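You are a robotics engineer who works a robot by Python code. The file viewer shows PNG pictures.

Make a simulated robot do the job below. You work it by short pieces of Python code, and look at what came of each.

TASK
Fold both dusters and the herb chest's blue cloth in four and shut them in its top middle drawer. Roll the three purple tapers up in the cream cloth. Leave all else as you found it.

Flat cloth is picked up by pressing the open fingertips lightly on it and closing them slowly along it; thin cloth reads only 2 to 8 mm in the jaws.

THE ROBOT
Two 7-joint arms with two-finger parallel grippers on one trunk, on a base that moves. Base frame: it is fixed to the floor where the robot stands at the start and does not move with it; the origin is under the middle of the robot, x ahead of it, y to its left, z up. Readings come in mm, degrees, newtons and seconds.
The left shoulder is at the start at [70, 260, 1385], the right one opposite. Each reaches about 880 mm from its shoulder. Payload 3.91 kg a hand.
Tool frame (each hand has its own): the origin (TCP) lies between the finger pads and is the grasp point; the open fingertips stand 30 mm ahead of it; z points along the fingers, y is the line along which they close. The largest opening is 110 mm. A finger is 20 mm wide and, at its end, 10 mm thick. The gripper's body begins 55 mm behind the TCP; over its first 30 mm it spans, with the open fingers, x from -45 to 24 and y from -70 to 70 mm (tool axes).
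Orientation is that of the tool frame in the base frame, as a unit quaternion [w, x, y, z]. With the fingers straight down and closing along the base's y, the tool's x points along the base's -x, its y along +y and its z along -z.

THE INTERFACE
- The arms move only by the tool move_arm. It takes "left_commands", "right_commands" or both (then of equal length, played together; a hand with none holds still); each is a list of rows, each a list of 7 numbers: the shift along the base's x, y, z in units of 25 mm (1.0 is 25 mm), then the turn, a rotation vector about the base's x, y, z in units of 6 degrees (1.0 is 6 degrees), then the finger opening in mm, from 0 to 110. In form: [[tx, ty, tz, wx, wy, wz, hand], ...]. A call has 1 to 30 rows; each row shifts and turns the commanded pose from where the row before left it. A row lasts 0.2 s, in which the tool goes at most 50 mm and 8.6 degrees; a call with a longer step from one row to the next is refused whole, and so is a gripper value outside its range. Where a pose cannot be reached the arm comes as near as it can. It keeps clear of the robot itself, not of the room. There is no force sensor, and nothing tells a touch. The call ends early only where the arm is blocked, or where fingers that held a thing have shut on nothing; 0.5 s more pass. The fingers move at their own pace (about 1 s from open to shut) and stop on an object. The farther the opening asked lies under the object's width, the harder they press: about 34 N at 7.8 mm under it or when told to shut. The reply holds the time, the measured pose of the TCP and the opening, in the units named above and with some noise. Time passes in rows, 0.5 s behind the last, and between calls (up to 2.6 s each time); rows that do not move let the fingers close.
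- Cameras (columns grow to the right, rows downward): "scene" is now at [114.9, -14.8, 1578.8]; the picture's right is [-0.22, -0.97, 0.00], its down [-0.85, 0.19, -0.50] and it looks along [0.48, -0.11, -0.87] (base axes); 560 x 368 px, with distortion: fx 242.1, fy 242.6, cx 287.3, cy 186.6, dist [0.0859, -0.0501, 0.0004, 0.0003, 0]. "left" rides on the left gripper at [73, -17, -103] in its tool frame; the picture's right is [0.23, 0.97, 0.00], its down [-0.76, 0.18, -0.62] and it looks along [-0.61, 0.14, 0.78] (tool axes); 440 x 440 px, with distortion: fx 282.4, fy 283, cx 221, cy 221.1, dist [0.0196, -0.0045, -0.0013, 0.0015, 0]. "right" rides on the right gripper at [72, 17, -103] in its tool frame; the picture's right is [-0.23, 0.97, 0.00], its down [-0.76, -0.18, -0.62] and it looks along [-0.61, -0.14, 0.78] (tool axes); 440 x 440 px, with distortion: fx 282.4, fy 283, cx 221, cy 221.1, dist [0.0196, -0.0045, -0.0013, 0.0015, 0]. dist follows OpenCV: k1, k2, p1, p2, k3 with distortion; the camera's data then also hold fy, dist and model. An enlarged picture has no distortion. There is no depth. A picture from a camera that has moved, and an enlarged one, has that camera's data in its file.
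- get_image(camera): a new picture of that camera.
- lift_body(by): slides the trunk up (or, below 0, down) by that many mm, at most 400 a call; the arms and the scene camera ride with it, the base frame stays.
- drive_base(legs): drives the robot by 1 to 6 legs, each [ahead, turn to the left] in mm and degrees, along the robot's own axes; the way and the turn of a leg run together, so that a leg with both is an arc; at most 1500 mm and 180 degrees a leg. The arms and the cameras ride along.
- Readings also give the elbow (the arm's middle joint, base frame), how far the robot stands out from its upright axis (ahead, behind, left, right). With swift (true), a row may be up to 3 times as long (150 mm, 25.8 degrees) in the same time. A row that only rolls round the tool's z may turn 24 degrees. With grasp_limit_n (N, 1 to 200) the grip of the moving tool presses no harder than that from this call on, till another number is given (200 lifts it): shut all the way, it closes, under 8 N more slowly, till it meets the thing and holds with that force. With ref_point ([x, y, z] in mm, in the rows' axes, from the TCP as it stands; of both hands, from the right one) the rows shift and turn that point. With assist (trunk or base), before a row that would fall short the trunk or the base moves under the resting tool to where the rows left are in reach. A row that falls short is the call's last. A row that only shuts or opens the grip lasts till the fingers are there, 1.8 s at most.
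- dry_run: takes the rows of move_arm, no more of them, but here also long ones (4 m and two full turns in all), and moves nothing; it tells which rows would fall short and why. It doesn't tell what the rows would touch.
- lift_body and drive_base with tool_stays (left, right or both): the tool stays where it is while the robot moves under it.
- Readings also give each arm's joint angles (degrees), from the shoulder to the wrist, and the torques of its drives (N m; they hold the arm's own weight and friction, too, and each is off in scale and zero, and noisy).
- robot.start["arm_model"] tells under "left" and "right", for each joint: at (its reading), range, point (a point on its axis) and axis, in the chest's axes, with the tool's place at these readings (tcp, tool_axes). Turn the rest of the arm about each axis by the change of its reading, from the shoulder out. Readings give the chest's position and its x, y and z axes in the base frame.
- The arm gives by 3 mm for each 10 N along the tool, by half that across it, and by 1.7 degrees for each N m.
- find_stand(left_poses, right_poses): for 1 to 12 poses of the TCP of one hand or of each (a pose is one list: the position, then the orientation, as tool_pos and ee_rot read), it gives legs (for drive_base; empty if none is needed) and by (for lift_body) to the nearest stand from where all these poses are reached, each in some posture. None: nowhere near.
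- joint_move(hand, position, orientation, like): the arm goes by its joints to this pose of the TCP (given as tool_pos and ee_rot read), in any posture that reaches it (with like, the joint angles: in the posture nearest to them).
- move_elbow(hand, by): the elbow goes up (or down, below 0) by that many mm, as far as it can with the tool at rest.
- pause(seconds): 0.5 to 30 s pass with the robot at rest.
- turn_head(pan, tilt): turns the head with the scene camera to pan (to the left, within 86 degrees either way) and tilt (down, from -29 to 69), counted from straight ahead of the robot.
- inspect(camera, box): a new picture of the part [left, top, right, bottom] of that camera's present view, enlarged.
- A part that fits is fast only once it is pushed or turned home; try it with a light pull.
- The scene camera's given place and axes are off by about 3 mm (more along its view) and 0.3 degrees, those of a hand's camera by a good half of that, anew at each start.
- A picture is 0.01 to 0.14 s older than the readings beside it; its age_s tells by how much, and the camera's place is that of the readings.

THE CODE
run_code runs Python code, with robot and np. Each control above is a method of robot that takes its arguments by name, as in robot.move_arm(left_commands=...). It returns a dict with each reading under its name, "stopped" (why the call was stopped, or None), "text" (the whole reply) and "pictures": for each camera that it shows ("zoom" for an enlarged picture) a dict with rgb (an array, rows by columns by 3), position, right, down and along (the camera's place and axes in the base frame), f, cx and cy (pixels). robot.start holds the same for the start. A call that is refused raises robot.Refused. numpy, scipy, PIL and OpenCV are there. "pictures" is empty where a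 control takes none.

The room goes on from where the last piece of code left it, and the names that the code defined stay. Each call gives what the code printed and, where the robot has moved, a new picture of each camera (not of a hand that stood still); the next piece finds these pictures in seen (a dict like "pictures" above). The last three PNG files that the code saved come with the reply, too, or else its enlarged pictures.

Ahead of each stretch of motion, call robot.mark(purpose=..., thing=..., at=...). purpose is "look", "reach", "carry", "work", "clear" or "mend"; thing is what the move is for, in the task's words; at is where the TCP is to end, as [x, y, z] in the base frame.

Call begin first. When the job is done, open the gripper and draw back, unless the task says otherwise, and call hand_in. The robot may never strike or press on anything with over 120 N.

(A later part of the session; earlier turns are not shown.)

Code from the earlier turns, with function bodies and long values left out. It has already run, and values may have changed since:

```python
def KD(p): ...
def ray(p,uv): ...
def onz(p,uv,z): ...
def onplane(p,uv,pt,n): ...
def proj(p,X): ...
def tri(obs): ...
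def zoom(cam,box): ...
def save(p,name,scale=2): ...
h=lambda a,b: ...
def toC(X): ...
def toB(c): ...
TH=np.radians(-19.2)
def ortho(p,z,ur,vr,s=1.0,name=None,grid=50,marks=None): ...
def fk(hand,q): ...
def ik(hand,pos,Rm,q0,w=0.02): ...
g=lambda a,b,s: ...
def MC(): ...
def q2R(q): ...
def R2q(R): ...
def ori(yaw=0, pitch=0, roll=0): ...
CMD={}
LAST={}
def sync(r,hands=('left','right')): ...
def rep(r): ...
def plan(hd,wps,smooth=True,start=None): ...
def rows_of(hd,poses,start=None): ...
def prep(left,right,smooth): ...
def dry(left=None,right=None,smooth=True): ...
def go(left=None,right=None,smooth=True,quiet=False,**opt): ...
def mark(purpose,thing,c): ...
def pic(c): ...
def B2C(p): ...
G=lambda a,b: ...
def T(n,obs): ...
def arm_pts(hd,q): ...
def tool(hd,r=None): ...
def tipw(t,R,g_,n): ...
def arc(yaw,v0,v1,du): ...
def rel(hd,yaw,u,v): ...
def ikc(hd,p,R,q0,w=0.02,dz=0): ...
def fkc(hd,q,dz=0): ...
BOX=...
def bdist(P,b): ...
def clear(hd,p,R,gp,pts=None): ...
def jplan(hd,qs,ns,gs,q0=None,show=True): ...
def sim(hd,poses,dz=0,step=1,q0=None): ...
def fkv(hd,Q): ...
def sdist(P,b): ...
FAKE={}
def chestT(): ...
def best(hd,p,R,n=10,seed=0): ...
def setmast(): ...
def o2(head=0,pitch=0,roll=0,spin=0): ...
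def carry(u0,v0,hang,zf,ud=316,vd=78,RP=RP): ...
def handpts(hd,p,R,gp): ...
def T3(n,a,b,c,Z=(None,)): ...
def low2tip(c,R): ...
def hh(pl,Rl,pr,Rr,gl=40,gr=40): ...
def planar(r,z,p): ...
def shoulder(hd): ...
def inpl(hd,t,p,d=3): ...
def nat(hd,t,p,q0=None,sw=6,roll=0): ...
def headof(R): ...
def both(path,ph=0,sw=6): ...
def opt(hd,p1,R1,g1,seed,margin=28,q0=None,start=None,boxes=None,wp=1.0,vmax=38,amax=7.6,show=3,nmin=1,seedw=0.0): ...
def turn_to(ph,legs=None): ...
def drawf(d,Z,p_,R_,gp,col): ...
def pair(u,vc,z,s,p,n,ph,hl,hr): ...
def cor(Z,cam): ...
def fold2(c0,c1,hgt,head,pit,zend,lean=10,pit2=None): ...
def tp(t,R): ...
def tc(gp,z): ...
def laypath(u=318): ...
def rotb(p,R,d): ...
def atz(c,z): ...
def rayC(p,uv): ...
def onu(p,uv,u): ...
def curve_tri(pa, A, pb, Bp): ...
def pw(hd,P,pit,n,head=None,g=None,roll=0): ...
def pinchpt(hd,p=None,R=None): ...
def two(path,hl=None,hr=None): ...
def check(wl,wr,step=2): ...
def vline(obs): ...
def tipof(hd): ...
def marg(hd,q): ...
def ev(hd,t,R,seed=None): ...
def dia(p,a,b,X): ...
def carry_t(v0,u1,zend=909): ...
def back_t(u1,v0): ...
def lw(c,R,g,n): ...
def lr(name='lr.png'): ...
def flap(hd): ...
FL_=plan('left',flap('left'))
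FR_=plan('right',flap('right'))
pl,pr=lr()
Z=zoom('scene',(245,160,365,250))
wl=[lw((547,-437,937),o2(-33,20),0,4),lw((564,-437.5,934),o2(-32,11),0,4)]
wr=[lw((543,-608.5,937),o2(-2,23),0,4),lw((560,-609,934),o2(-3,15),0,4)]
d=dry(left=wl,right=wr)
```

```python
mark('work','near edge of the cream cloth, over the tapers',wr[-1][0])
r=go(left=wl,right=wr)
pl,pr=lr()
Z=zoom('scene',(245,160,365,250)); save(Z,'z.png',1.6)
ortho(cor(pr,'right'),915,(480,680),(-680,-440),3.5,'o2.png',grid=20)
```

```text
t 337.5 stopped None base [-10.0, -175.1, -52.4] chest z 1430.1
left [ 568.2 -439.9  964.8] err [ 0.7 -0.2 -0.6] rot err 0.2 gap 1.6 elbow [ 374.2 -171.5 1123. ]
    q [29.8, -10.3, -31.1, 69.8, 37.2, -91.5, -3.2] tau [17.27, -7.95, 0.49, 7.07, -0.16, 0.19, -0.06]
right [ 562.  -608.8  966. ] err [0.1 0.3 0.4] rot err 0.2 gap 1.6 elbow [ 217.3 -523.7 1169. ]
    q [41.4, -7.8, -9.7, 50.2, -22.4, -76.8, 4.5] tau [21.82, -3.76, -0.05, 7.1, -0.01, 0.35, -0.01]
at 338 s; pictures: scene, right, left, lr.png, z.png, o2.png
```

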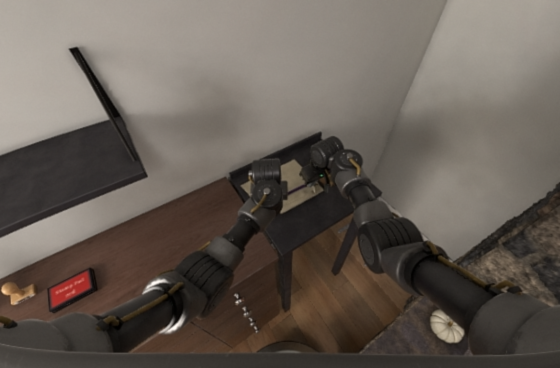

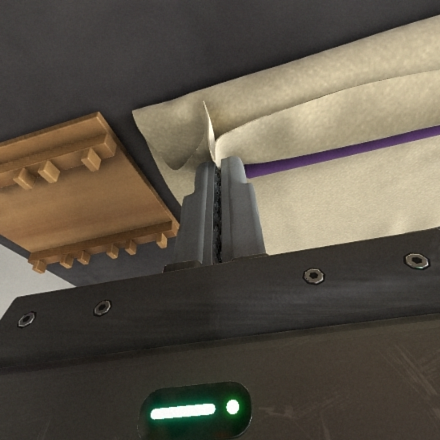

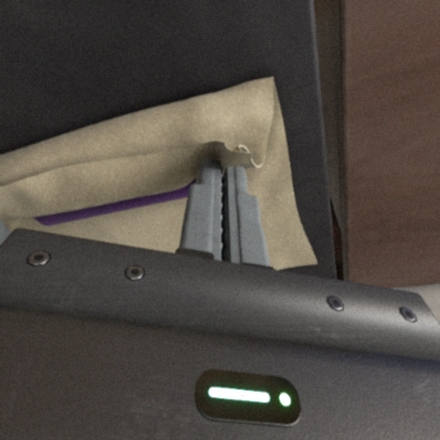

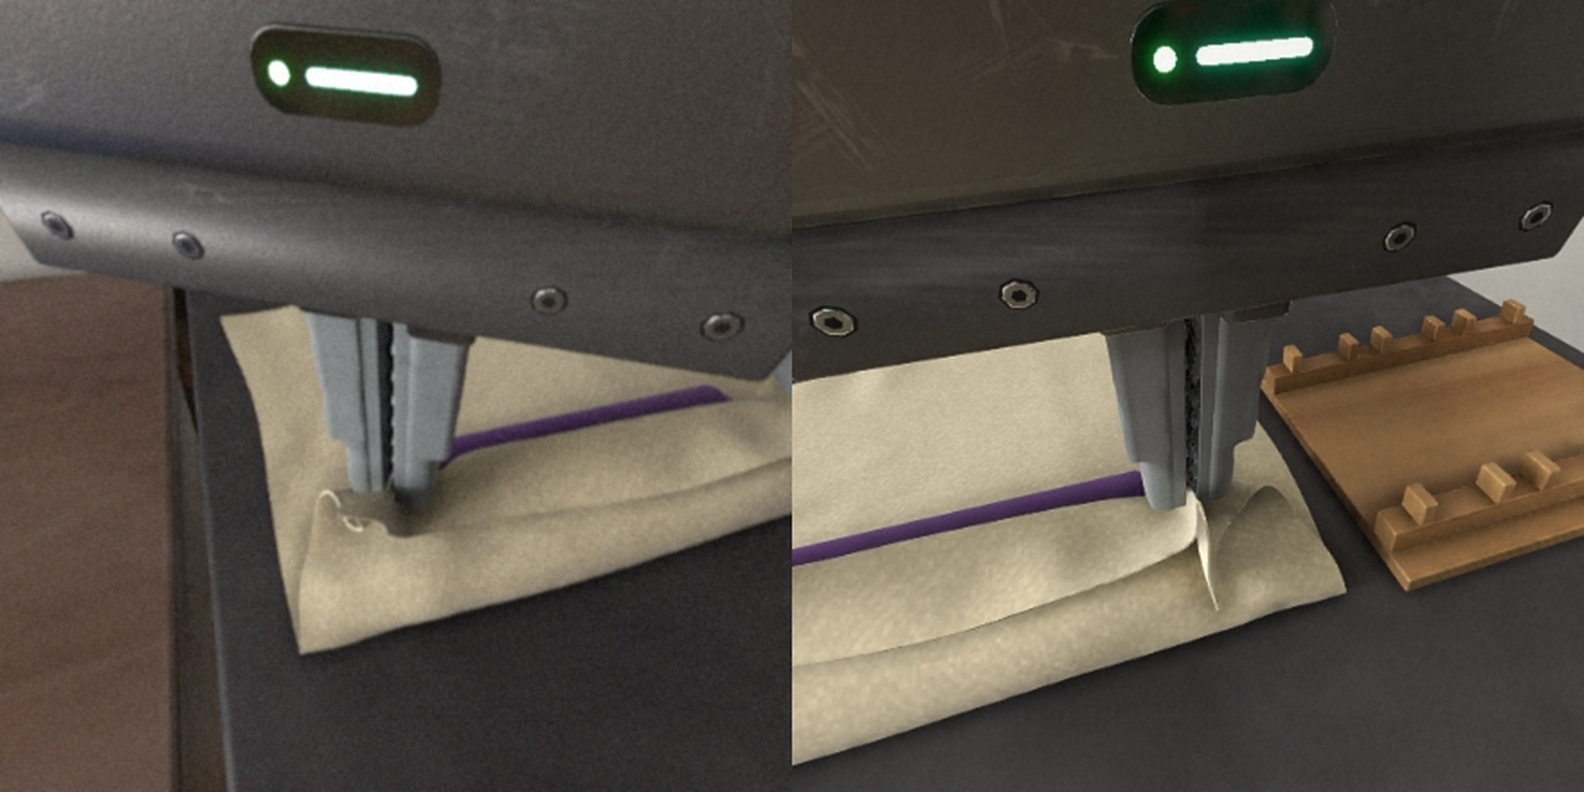

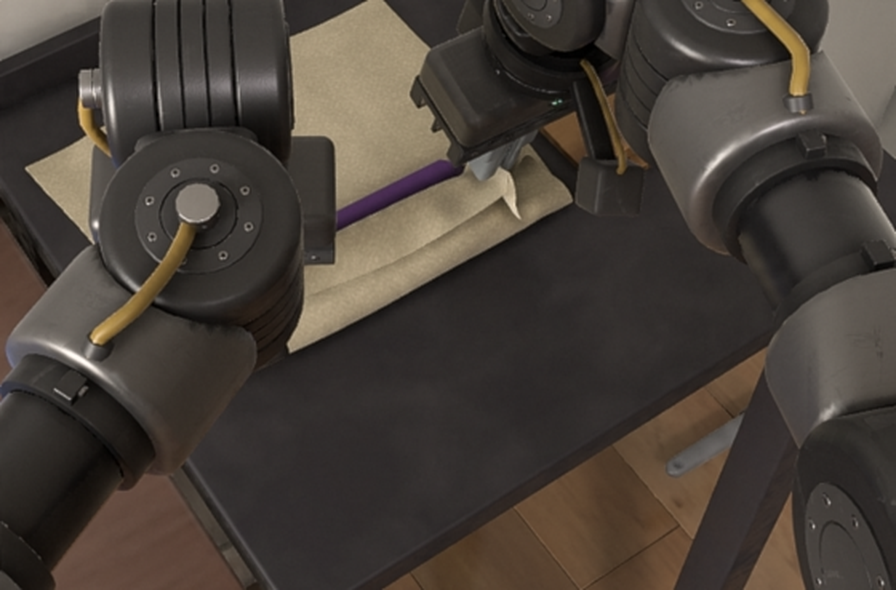

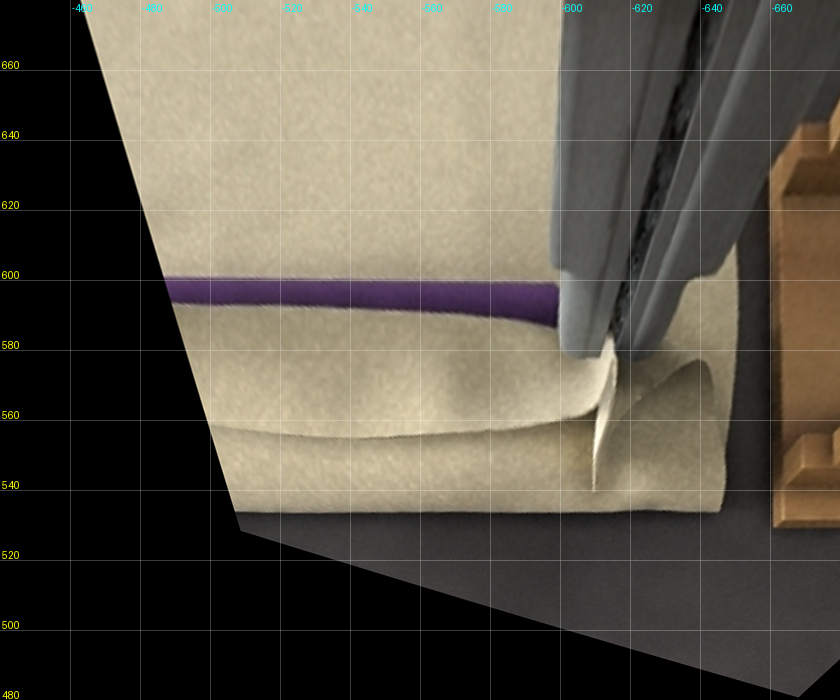

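```python
pL,RL_,_=CMD['left']; pR,RR_,_=CMD['right']
mark('clear','near edge of the cream cloth',pR+[0,-10,35])
r=go(left=[(pL,RL_,24,1)],right=[(pR,RR_,24,1)],quiet=True)
wl=[(pL+[2,5,16],RL_,26,2),(pL+[-4,8,34],o2(-36,15),30,2)]
wr=[(pR+[1,-5,16],RR_,26,2),(pR+[-12,-12,34],o2(-6,20),30,2)]
d=dry(left=wl,right=wr); assert 'every' in d['text']
r=go(left=wl,right=wr)
pl,pr=lr()
Z=zoom('scene',(245,160,365,250)); save(Z,'z.png',1.6)
ortho(cor(pr,'right'),915,(480,680),(-680,-440),3.5,'o2.png',grid=20)
```

```text
left_commands 4 max step 10.3 mm 2.8 deg
right_commands 4 max step 13.5 mm 2.9 deg
every row is in reach
t 340.2 stopped None base [-10.0, -175.1, -52.4] chest z 1430.1
left [ 563.8 -431.6  999.2] err [ 0.3  0.1 -0.2] rot err 0.1 gap 30.7 elbow [ 385.  -147.6 1115. ]
    q [28.9, -5.9, -36.3, 80.7, 38.0, -96.4, -3.7] tau [16.21, -7.16, 1.29, 6.99, -0.07, 0.19, -0.02]
right [ 549.4 -621.1  999.9] err [-0.5  0.   0.3] rot err 0.2 gap 30.7 elbow [ 196.6 -516.  1148. ]
    q [36.7, -7.4, -5.2, 64.1, -25.1, -81.6, 6.2] tau [20.94, -4.38, -0.54, 6.7, 0.03, 0.41, -0.01]
at 340 s; pictures: scene, right, left, lr.png, z.png, o2.png
```

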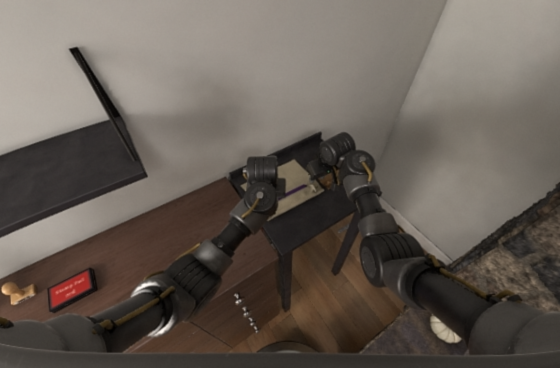

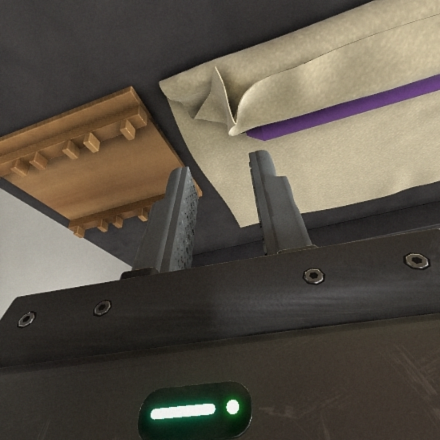

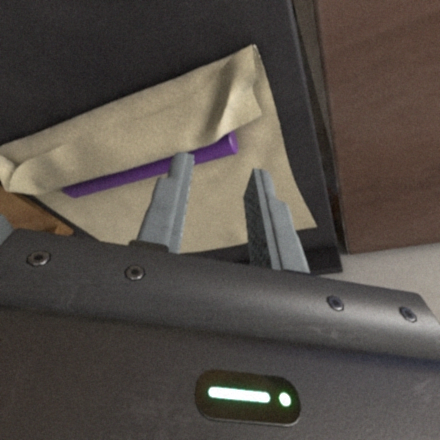

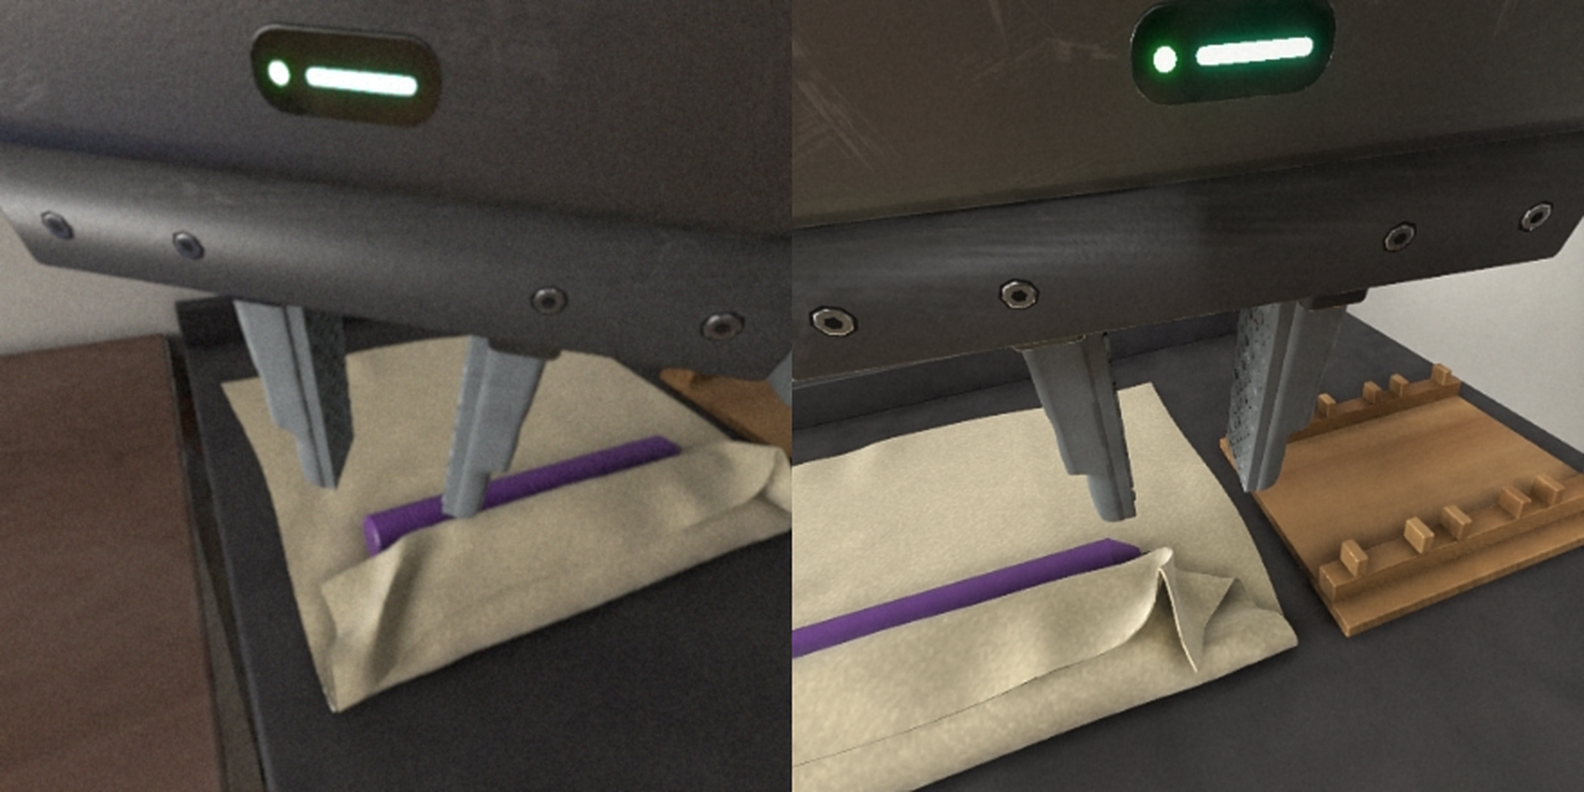

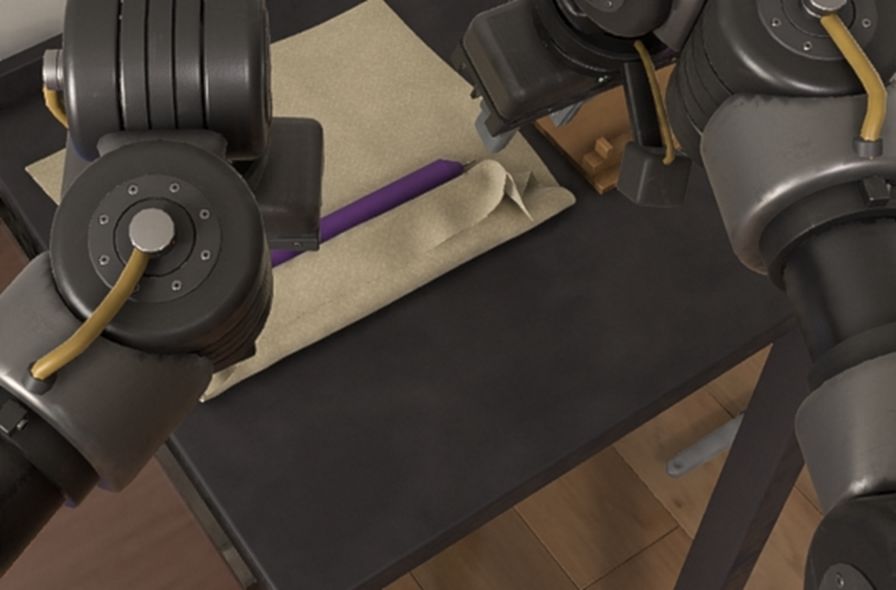

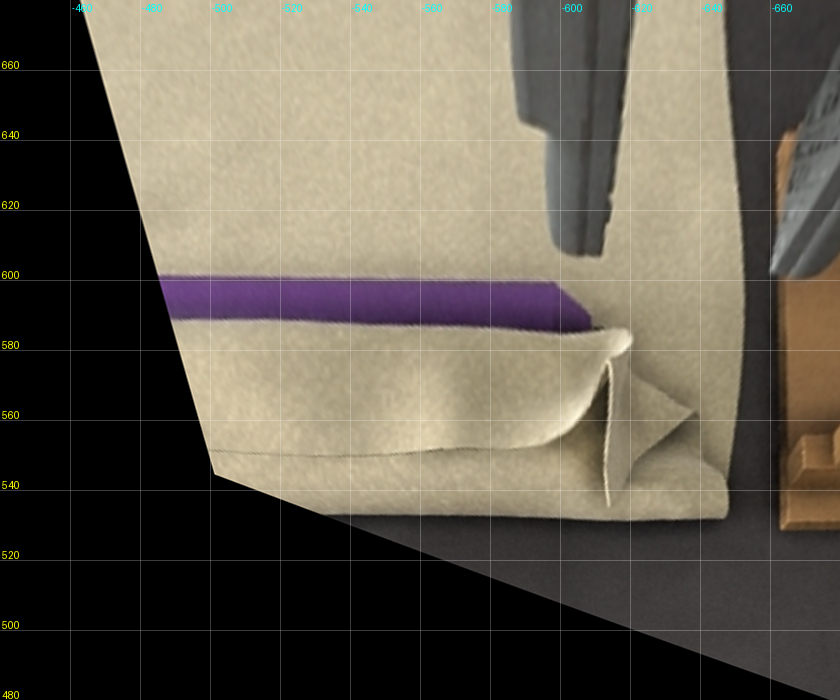

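```python
b=toC([*LAST['robot x, y, heading'][:2],0])
for ph in (-6,-13):
  for zc in (1430,1370,1310):
    FAKE['s']=(b[0],b[1],ph,zc); print('== heading',ph,'z',zc)
    for u in (536,600,660,710,750):
        print('  u',u,' | '.join('p%d %s'%(p_,ev('right',(u,-526,924),o2(-1,p_))) for p_ in (0,6,12)))
FAKE.clear()
```

```text
== heading -6 z 1430
  u 536 p0 ok [  19    2    6   89   -1 -107  -10] | p6 ok [  15    0    8   93   -2 -103  -11] | p12 ok [ 12   0   6  97   9 -98 -20]
  u 600 p0 ok [  29    2    5   73   -4 -102   -6] | p6 ok [ 25   1   4  79   4 -98 -13] | p12 ok [ 22   0   3  83  17 -93 -24]
  u 660 p0 ok [ 40   3   4  52 -13 -93   3] | p6 ok [ 35   3   6  61 -14 -90   3] | p12 ok [ 31   2   7  67 -17 -87   4]
  u 710 p0 ok [ 56   2   1  20  -1 -76  -6] | p6 ok [ 47   4   1  39 -13 -80   5] | p12 ok [ 41   4   2  49 -16 -78   7]
  u 750 p0 X29 [ 62   2   1  10   0 -69  -7] | p6 X12 [ 61   2   2  10   0 -65  -8] | p12 ok [ 54   3  -1  24 -10 -66   2]
== heading -6 z 1370
  u 536 p0 X23 [  20    2    5   95    0 -112  -11] | p6 X5 [  18    1    7  101    0 -112  -12] | p12 ok [  15    0    8  105    2 -108  -15]
  u 600 p0 ok [  30    2    4   81   -1 -111   -9] | p6 ok [  27    1    6   87   -1 -108   -9] | p12 ok [  24    0    7   92   -2 -103  -10]
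  u 660 p0 ok [  46    2  -13   53   55 -103  -52] | p6 ok [  42    2  -12   61   58 -101  -54] | p12 ok [ 38   1  -9  68  61 -97 -59]
  u 710 p0 ok [ 52   3   3  41 -11 -93   2] | p6 ok [ 46   2   4  52 -13 -92   3] | p12 ok [ 41   2   6  60 -14 -90   3]
  u 750 p0 X11 [ 66   2   1  10   0 -76  -7] | p6 ok [ 58   3   1  28 -10 -80   2] | p12 ok [ 50   3   2  43 -14 -81   5]
== heading -6 z 1310
  u 536 p0 X65 [  21    2    5   99    0 -112  -11] | p6 X46 [  19    1    7  105    0 -112  -12] | p12 X26 [  17    0    8  110    0 -112  -13]
  u 600 p0 X39 [  33    2    3   83    0 -112   -9] | p6 X22 [  30    2    5   91    0 -112  -10] | p12 X4 [  27    1    6   97    0 -112  -11]
  u 660 p0 X3 [  43    2    2   69    0 -112   -8] | p6 ok [  39    1    4   77   -1 -110   -8] | p12 ok [  35    1    5   83   -2 -106   -9]
  u 710 p0 ok [  58    0   -9   39   48 -100  -48] | p6 ok [  53    0  -10   49   55 -100  -53] | p12 ok [ 49   0  -9  58  59 -98 -56]
  u 750 p0 ok [ 66   2   1  23  -6 -89  -1] | p6 ok [ 57   2   3  42 -11 -92   2] | p12 ok [ 51   2   5  53 -13 -92   3]
== heading -13 z 1430
  u 536 p0 ok [  23   -1   -1   81   -4 -105   -7] | p6 ok [  20   -2    1   87   -5 -101   -8] | p12 ok [ 21   1 -16  86  58 -97 -54]
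  u 600 p0 ok [ 34  -2   0  63 -12 -97   1] | p6 ok [ 30  -2   1  70 -14 -94   2] | p12 ok [ 27  -2   2  75 -16 -90   3]
  u 660 p0 ok [ 49  -2  -3  36 -11 -85   3] | p6 ok [ 42  -2  -2  48 -14 -84   5] | p12 ok [ 38  -1  -2  56 -17 -82   7]
  u 710 p0 X23 [ 61  -5  -3  10   0 -70  -7] | p6 X6 [ 61  -4  -2  11   0 -65  -7] | p12 ok [ 51  -2  -5  31 -12 -69   5]
  u 750 p0 X55 [ 62  -5  -3  10   0 -68  -6] | p6 X38 [ 62  -5  -2  10   0 -63  -7] | p12 X21 [ 61  -5  -1  10   0 -58  -8]
== heading -13 z 1370
  u 536 p0 X12 [  25   -1   -2   88    0 -112   -9] | p6 ok [  22   -2   -1   94   -1 -111  -10] | p12 ok [  19   -3    1   99   -1 -106  -11]
  u 600 p0 ok [  35   -2   -2   72   -3 -108   -6] | p6 ok [  32   -3   -1   78   -4 -104   -7] | p12 ok [  28   -2   -3   84    5 -100  -14]
  u 660 p0 ok [ 47  -3  -1  50 -11 -97   2] | p6 ok [ 42  -3   0  59 -12 -96   2] | p12 ok [ 38  -3   1  67 -14 -93   3]
  u 710 p0 X4 [ 66  -5  -2  11   0 -76  -7] | p6 ok [ 55  -3  -3  34 -11 -83   3] | p12 ok [ 48  -2  -2  47 -14 -83   5]
  u 750 p0 X37 [ 67  -5  -2  10   0 -74  -6] | p6 X19 [ 66  -5  -1  10   0 -69  -7] | p12 X1 [ 65  -5   0  11   0 -65  -8]
== heading -13 z 1310
  u 536 p0 X53 [  27   -1   -2   91    0 -112   -9] | p6 X35 [  24   -2   -1   98    0 -112  -10] | p12 X16 [  22   -2    0  104    0 -112  -12]
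  u 600 p0 X21 [  39   -2   -3   75    0 -112   -8] | p6 X7 [  35   -3   -2   84    0 -112   -9] | p12 ok [  31   -3    0   90   -1 -110   -9]
  u 660 p0 ok [  53   -3  -19   49   51 -107  -47] | p6 ok [  44   -3   -4   67    3 -105  -10] | p12 ok [  40   -3   -3   74    4 -102  -11]
  u 710 p0 ok [ 62  -4  -2  31  -8 -93   1] | p6 ok [ 55  -4   0  46 -11 -95   2] | p12 ok [ 49  -4   1  56 -13 -94   3]
  u 750 p0 X23 [ 72  -5  -2  10   0 -80  -6] | p6 X4 [ 71  -5  -1  11   0 -76  -7] | p12 ok [ 60  -3  -2  35 -11 -82   3]
at 340 s; pictures: none, as the robot has not moved
```

```python
for t_,hl,pt in (((590,-290,950),-75,40),((570,-300,950),-65,40),((550,-300,955),-60,35),((590,-270,950),-85,40)):
    R_=o2(hl,pt); print('##',t_,hl,pt,'cam',(tp(t_,R_)+R_@[73,-17,-103]).round())
    for ph,zc in ((-33,1430),(-10,1430),(-10,1330)):
        FAKE['s']=(b[0],b[1],ph,zc); bb=best('left',tp(t_,R_),R_,n=5); pts=fkc('left',bb[2])[2]
        print('   ',ph,zc,bb[0],bb[2].round(),'elb',pts[3].round(),'wr',pts[5].round(),clear('left',tp(t_,R_),R_,60,pts))
FAKE.clear()
```

```text
## (590, -290, 950) -75 40 cam [ 537. -158. 1005.]
    -33 1430 False [ 22.  40. -42. 104. -44. -34.  58.] elb [ 488.  130. 1160.] wr [ 553. -153. 1119.] shelf 37
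    -10 1430 False [ 31.   8. -35.  79. -60. -40.  34.] elb [ 382.   70. 1121.] wr [ 553. -153. 1119.] chest 42
    -10 1330 False [ 42.  11. -40.  91. -75. -39.  62.] elb [ 438.   80. 1069.] wr [ 553. -153. 1119.] shelf 39
## (570, -300, 950) -65 40 cam [ 495. -179. 1005.]
    -33 1430 False [ 10.  28. -24. 109. -48. -51.  54.] elb [ 412.  102. 1100.] wr [ 510. -172. 1119.] chest 42
    -10 1430 False [ 23.   4. -31.  87. -52. -53.  33.] elb [ 332.   53. 1091.] wr [ 510. -172. 1119.] chest 42
    -10 1330 False [ 35.   5. -33.  97. -79. -54.  70.] elb [ 402.   49. 1037.] wr [ 510. -172. 1119.] chest 42
## (550, -300, 955) -60 35 cam [ 467. -191. 1022.]
    -33 1430 False [  9.  19. -16. 111. -65. -63.  64.] elb [ 383.   58. 1078.] wr [ 487. -191. 1135.] chest 47
    -10 1430 False [ 11. -13. -13.  93. -41. -74.   6.] elb [ 245.  -31. 1075.] wr [ 487. -191. 1135.] chest 47
    -10 1330 False [ 20. -14. -38. 103.  69. -98. -76.] elb [ 290.  -62. 1000.] wr [ 487. -191. 1135.] chest 47
## (590, -270, 950) -85 40 cam [ 561. -131. 1005.]
    -33 1430 False [ 20.  41. -33. 101. -54. -26.  49.] elb [ 482.  138. 1158.] wr [ 578. -129. 1119.] shelf 30
    -10 1430 False [ 33.   7. -29.  73. -70. -36.  26.] elb [ 394.   69. 1129.] wr [ 578. -129. 1119.] chest 42
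    -10 1330 False [ 43.  12. -36.  87. -81. -31.  52.] elb [ 444.   87. 1076.] wr [ 578. -129. 1119.] shelf 35
at 340 s; pictures: none, as the robot has not moved
```

```python
RLv=o2(-66,38); tLv=np.array([578,-298,955.])
wl=[tipw((574,-370,968),o2(-50,26),45,4),tipw(tLv,RLv,70,4)]
qL=sim('left',plan('left',wl),step=2); d=dry(left=wl)
qR=np.array(LAST['right_joint angles'])
for ph in (-27,-20,-14,-8):
    FAKE['s']=(b[0],b[1],ph,1430); qL,e=ikc('left',wl[-1][0],RLv,qL); qR,e2=ikc('right',CMD['right'][0],CMD['right'][1],qR)
    print(ph,qL,round(e,1),fkc('left',qL)[2][3].round(),qR,round(e2,1))
FAKE.clear()
```

```text
1 [ 563.7 -414.4  999. ] q [ 25.4  -3.9 -34.9  86.6  36.8 -95.1  -7.3] e0 elb [ 377.5 -125.4 1101.3] side 65
3 [ 564.8 -378.5  996.6] q [ 17.6  -2.2 -28.4  96.6  33.  -90.8 -16.9] e0 elb [ 348.2  -89.  1078.5] chest 63
5 [ 566.4 -340.9  992.5] q [  8.4  -8.6 -11.7 104.5  24.  -85.5 -33.7] e0 elb [ 283.   -86.7 1065.4] chest 59
7 [ 569.  -301.5  984. ] q [ 10.8 -14.5  26.2 104.2 -76.5 -78.7  22.2] e0 elb [ 283.  -108.9 1072.2] chest 51
8 [ 570.5 -281.1  978.6] q [  8.4  -2.1  17.2 104.6 -81.  -65.8  35.3] e0 elb [ 315.1  -37.8 1060. ] chest 47
left_commands 8 max step 21.1 mm 5.0 deg
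every row is in reach
-27 [ 10.6  -4.5  10.6 100.  -74.8 -67.3  28.6] 0.0 [ 307.  -35. 1064.] [ 31.5  -4.9   2.8  74.  -27.  -86.4   5.4] 0.0
-20 [ 13.4  -6.2   1.8  94.2 -66.4 -67.2  21.8] 0.0 [ 300.  -26. 1071.] [ 27.   -3.3  12.6  82.7 -28.4 -90.4   3.1] 0.0
-14 [ 16.1  -7.8  -5.5  88.8 -60.2 -66.3  17.1] 0.0 [ 295.  -18. 1079.] [ 23.8  -2.9  21.8  89.2 -29.2 -93.3   0.1] 0.0
-8 [ 19.   -9.8 -12.2  82.8 -55.1 -64.8  13.1] 0.0 [ 292.  -12. 1088.] [ 21.5  -3.1  31.5  95.  -29.4 -95.8  -4. ] 0.0
at 340 s; pictures: scene
```

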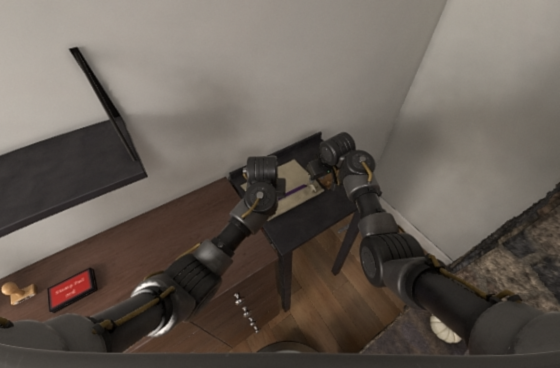

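```python
RLv=o2(-62,40); tLv=np.array([575,-305,955.])
BOX['roll']=((528,600),(-655,-400),(890,935))
PL=opt('left',tp(tLv,RLv),RLv,70,[8,18,-20,108,-35,-56,35],margin=25,seedw=1.0,show=2,nmin=8)
qL=opt.q; d=dry(left=PL)
for ph in (-27,-20,-14,-8):
    FAKE['s']=(b[0],b[1],ph,1430); qL,e=ikc('left',PL[-1][0],RLv,qL)
    print(ph,qL,round(e,1),fkc('left',qL)[2][3].round())
FAKE.clear()
```

```text
opt left rows 8 len 146 straight 145 turn 39 q end [  8.   21.2 -15.8 108.5 -51.5 -55.4  50.2] end err 0.0
1 [ 565.5 -417.5  996.8] q [ 25.8  -3.6 -36.5  85.9  37.6 -93.4  -5.6] e0 elb [ 379.5 -125.1 1101.9] roll 30
3 [ 567.6 -387.   994.1] q [ 18.3   0.2 -34.4  95.8  35.3 -85.9 -10.4] e0 elb [ 357.9  -80.3 1079.1] roll 27
5 [ 568.  -352.5  989.8] q [  7.6  -2.5 -21.3 104.1  23.6 -76.5 -19. ] e0 elb [ 297.4  -54.3 1059.8] roll 28
7 [ 566.9 -312.   979.9] q [  1.  -14.5  10.8 108.5 -25.9 -72.1 -12. ] e0 elb [ 228.9  -82.4 1063. ] chest 47
8 [ 565.9 -288.   978. ] q [  6.2 -14.5  27.5 106.8 -69.4 -71.1  13.2] e0 elb [ 258.8  -92.2 1065.4] chest 47
left_commands 8 max step 24.1 mm 5.6 deg
every row is in reach
-27 [  6.4 -13.8  16.5 102.9 -59.3 -71.    7.8] 0.0 [ 255.  -73. 1066.]
-20 [  8.4 -12.9   5.2  97.4 -50.5 -69.8   3.8] 0.0 [ 254.  -54. 1069.]
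-14 [ 10.8 -13.2  -2.9  92.1 -45.2 -68.5   1.3] 0.0 [ 254.  -42. 1074.]
-8 [ 13.5 -14.4  -9.7  86.3 -41.4 -66.8  -1. ] 0.0 [ 254.  -35. 1082.]
at 340 s; pictures: scene
```

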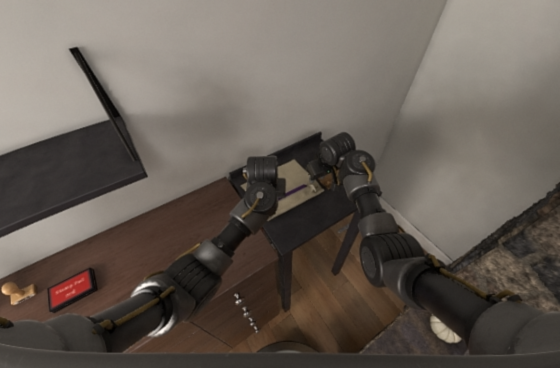

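```python
RLv=o2(-64,42); tLv=np.array([580,-282,955.])
PL=opt('left',tp(tLv,RLv),RLv,70,[8,22,-20,108,-35,-52,35],margin=25,seedw=1.0,show=0,nmin=9)
d=dry(left=PL); assert 'every' in d['text']
mark('clear','near edge of the cream cloth',PL[-1][0])
r=go(left=PL)
qL=np.array(r['left_joint angles'])
for ph in (-27,-20,-14,-8):
    FAKE['s']=(b[0],b[1],ph,1430); qL,e=ikc('left',PL[-1][0],RLv,qL)
    print(ph,qL,round(e,1),fkc('left',qL)[2][3].round())
FAKE.clear()
pl=pic('left'); save(pl['rgb'][::-1,::-1],'l.png',2)
Z=zoom('scene',(245,160,365,250)); save(Z,'z.png',1.6)
```

```text
opt left rows 9 len 170 straight 169 turn 43 q end [  6.3  27.2 -17.2 109.8 -48.4 -48.6  50. ] end err 0.0
left_commands 9 max step 23.6 mm 5.3 deg
every row is in reach
t 343.2 stopped None base [-10.0, -175.1, -52.4] chest z 1430.2
left [ 571.7 -263.9  977.3] err [0.5 0.1 0. ] rot err 0.2 gap 69.8 elbow [ 283.4  -50.6 1058. ]
    q [5.6, -7.1, 26.6, 106.7, -78.8, -63.4, 24.8] tau [9.79, -0.04, -1.65, 6.46, 0.34, 0.45, 0.01]
right [ 549.4 -621.4 1000.2] err [-0.5 -0.3  0.6] rot err 0.1 gap 30.7 elbow [ 197.6 -515.7 1148. ]
    q [36.7, -7.5, -5.3, 64.0, -25.0, -81.6, 6.2] tau [20.8, -3.55, -0.3, 7.32, -0.06, 0.47, -0.04]
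-27 [  7.4  -9.6  20.  102.6 -72.8 -65.6  17.9] 0.0 [ 274.  -51. 1062.]
-20 [  9.5 -11.   11.2  97.1 -64.3 -66.2  10.9] 0.0 [ 266.  -42. 1068.]
-14 [ 11.6 -12.    3.6  92.  -57.8 -65.7   6.1] 0.0 [ 262.  -33. 1073.]
-8 [ 14.  -13.4  -3.4  86.5 -52.5 -64.6   2.4] 0.0 [ 259.  -26. 1081.]
at 343 s; pictures: scene, left, l.png, z.png
```

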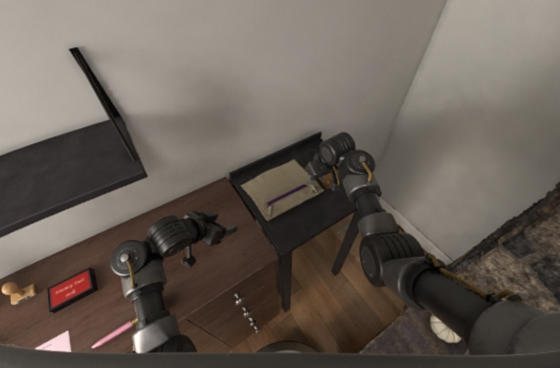

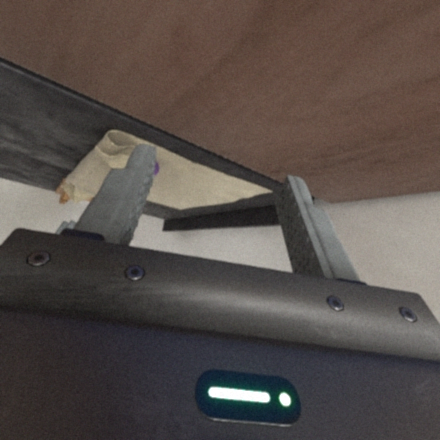

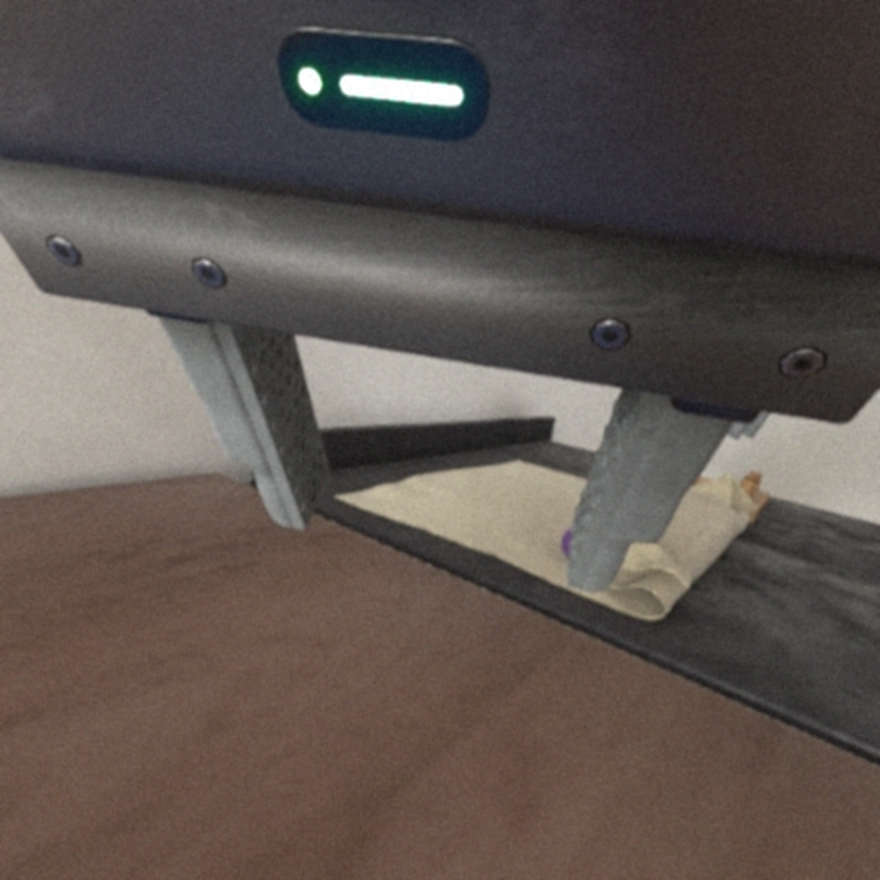

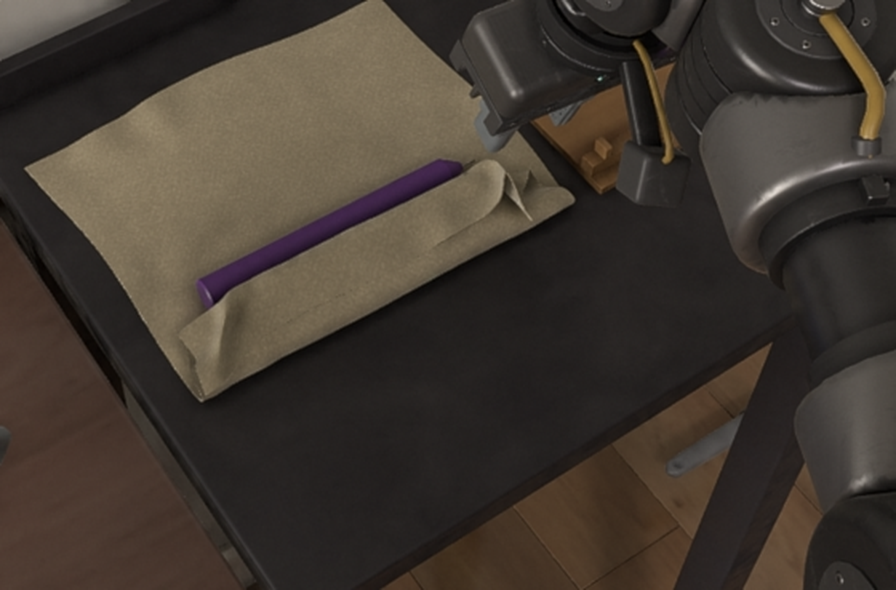

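```python
mark('reach','cream cloth over the tapers',(536,-526,954))
r=robot.drive_base(legs=[[0,25]],tool_stays='both'); sync(r); setmast(); rep(r)
b=toC([*r['robot x, y, heading'][:2],0]); print('base',b,'heading',r['robot x, y, heading'][2]-np.degrees(TH))
print(tipof('left'),tipof('right'))
ps=pic('scene'); c=proj(ps,toB([600,-526,915])); print(c)
Z=zoom('scene',(c[0]-70,c[1]-52,c[0]+70,c[1]+52)); save(Z,'z.png',1.6)
ortho(Z,924,(480,800),(-700,-370),3,'o.png',grid=20)
ZL=zoom('left',(50,90,230,240)); save(ZL['rgb'][::-1,::-1],'l.png',2)
```

```text
t 345.1 stopped None base [-8.7, -171.3, -45.9] chest z 1430.2
left [ 571.7 -265.2  976.6] err [0. 0. 0.] rot err 0.0 gap 69.8 elbow [ 273.6  -49.8 1063. ]
    q [7.9, -9.6, 19.2, 101.6, -71.4, -65.7, 17.0] tau [10.62, -2.45, -1.91, 6.76, 0.23, 0.5, -0.04]
right [ 549.2 -621.3 1000. ] err [0. 0. 0.] rot err 0.0 gap 30.7 elbow [ 204.7 -505.8 1126. ]
    q [31.7, -4.7, 3.4, 73.7, -27.4, -86.2, 5.3] tau [19.71, -1.63, -1.15, 6.78, -0.02, 0.42, -0.03]
base [  48.1 -164.6    0. ] heading -26.7
[ 580.4 -283.3  954.3] [ 559.4 -622.3  971.8]
[306.8 193. ]
at 345 s; pictures: scene, z.png, o.png, l.png
```

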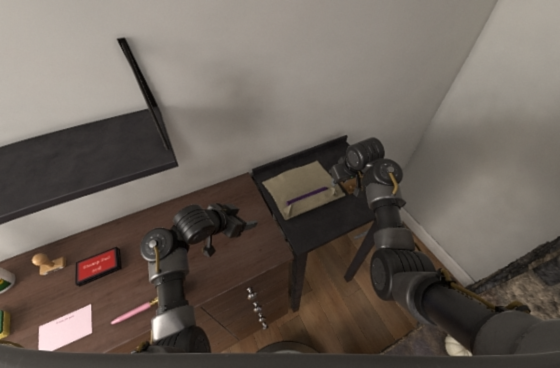

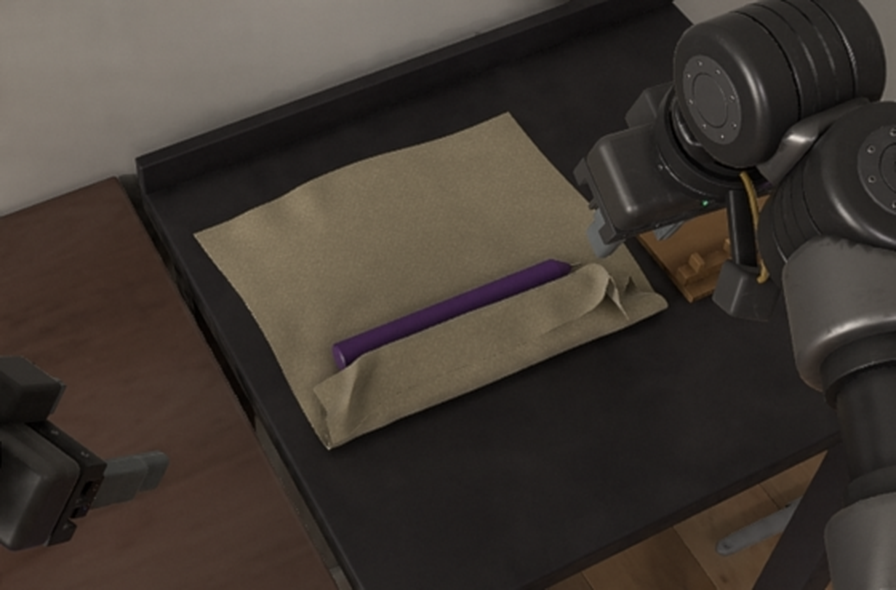

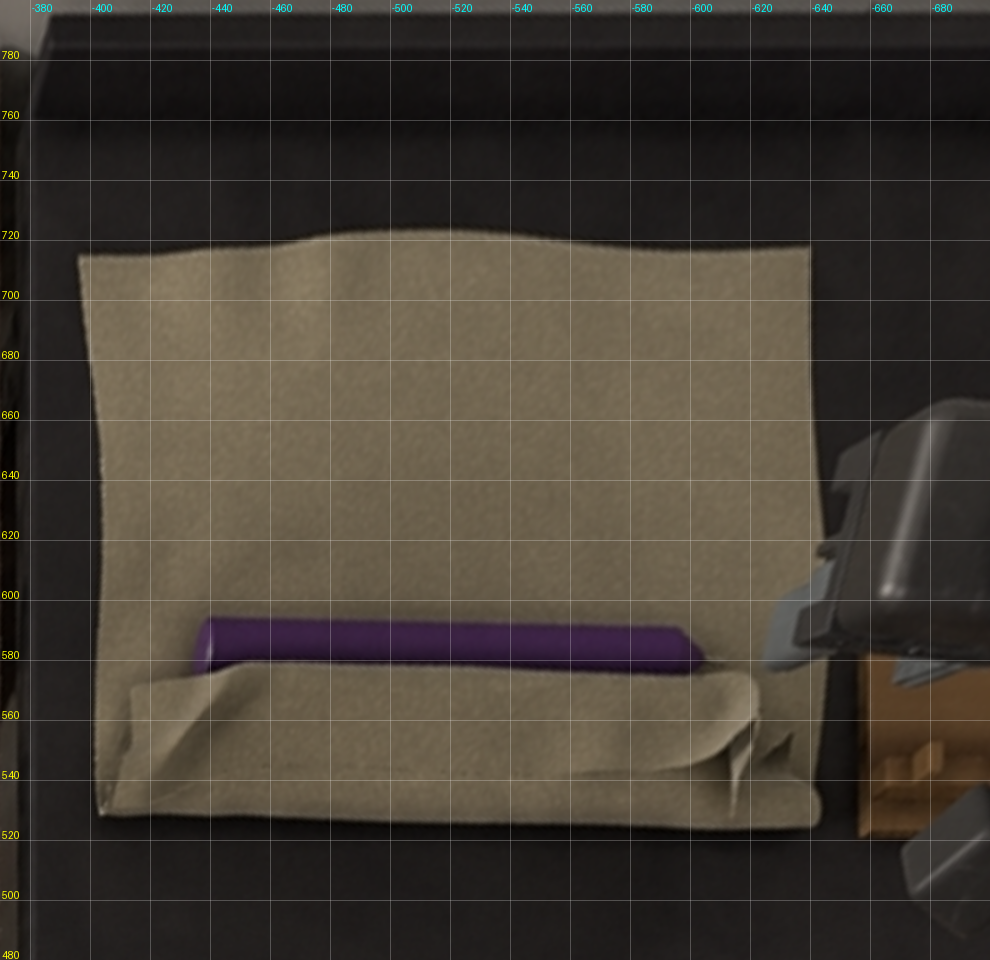

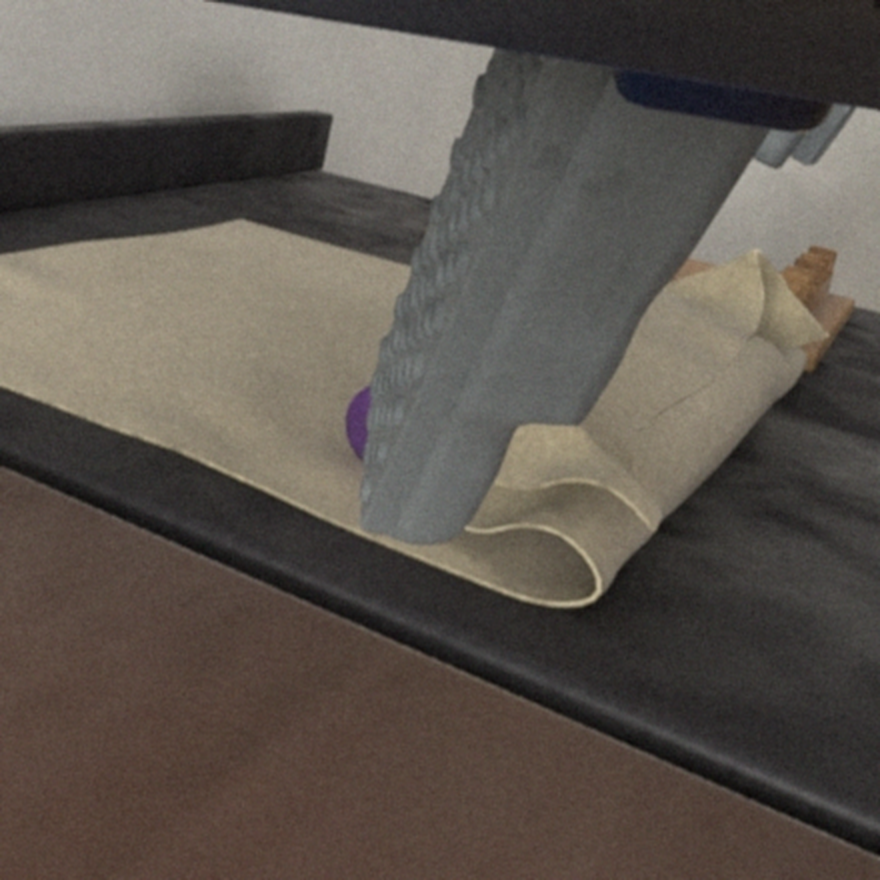

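```python
print(r['text'])
```

```text
time: 345.1
left_tool_pos: [452.7, -438.5, 976.6]
left_ee_rot: [0.266, 0.619, 0.699, -0.239]
left_finger_gap: 69.8
left_joint angles: [7.9, -9.6, 19.2, 101.6, -71.4, -65.7, 17.0]
left_joint torques: [10.62, -2.45, -1.91, 6.76, 0.23, 0.5, -0.04]
left_elbow: [242.0, -137.0, 1063.0]
right_tool_pos: [314.3, -767.3, 1000.0]
right_ee_rot: [0.171, 0.214, 0.961, -0.037]
right_finger_gap: 30.7
right_joint angles: [31.7, -4.7, 3.4, 73.7, -27.4, -86.2, 5.3]
right_joint torques: [19.71, -1.63, -1.15, 6.78, -0.02, 0.42, -0.03]
right_elbow: [27.0, -545.0, 1126.0]
trunk travel left (down, up): [-940.0, 0.0]
robot x, y, heading: [-8.7, -171.3, -45.9]
stands out: [680.0, 280.0, 340.0, 320.0]
chest position: [-11.7, -172.5, 1430.2]
chest axes: [[0.6949, -0.7191, 0.0], [0.7191, 0.6949, 0.0002], [-0.0001, -0.0001, 1.0]]
head pan, tilt: [0.1, 52.0]
cut short: leg 1
at 345 s; pictures: none, as the robot has not moved
```

```python
r=robot.drive_base(legs=[[0,17]],tool_stays='right'); sync(r); setmast(); rep(r); print(r['text'][-60:])
b=toC([*r['robot x, y, heading'][:2],0]); print('base',b,'heading',r['robot x, y, heading'][2]-np.degrees(TH))
print(tipof('left'),tipof('right'))
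def look(u=600,nm=('z.png','o.png','l.png'),zo=924):
    ps=pic('scene'); c=proj(ps,toB([u,-526,915]))
    Z=zoom('scene',(c[0]-70,c[1]-52,c[0]+70,c[1]+52))
    if nm[0]: save(Z,nm[0],1.6)
    if nm[1]: ortho(Z,zo,(480,800),(-700,-370),3,nm[1],grid=20)
    pl=pic('left'); c=proj(pl,toB([u,-450,915])); c=np.clip(c,60,380)
    ZL=zoom('left',(c[0]-60,c[1]-50,c[0]+60,c[1]+50)); save(ZL['rgb'][::-1,::-1],nm[2],2)
    return Z,ZL
Z,ZL=look(580)
```

```text
t 349.3 stopped None base [-16.1, -174.5, -29.1] chest z 1430.1
left [ 577.8 -109.3  976.3] err [0. 0. 0.] rot err 0.0 gap 69.8 elbow [ 231.8   27.8 1061. ]
    q [7.6, -6.9, 15.8, 101.6, -70.3, -64.1, 19.9] tau [10.88, -1.68, -1.5, 6.99, 0.33, 0.63, -0.04]
right [ 547.5 -622.9 1000. ] err [0. 0. 0.] rot err 0.0 gap 30.7 elbow [ 239.2 -458.9 1091. ]
    q [22.7, -3.2, 29.7, 92.9, -30.3, -95.1, -3.2] tau [16.6, 2.58, -2.16, 6.54, -0.06, 0.45, -0.05]
1, 0.0001], [0.0, -0.0001, 1.0]]
head pan, tilt: [0.1, 52.0]
base [  42.2 -170.1    0. ] heading -9.900000000000002
[ 591.3 -124.1  954. ] [ 557.8 -623.8  971.9]
at 349 s; pictures: scene, left, z.png, o.png, l.png
```

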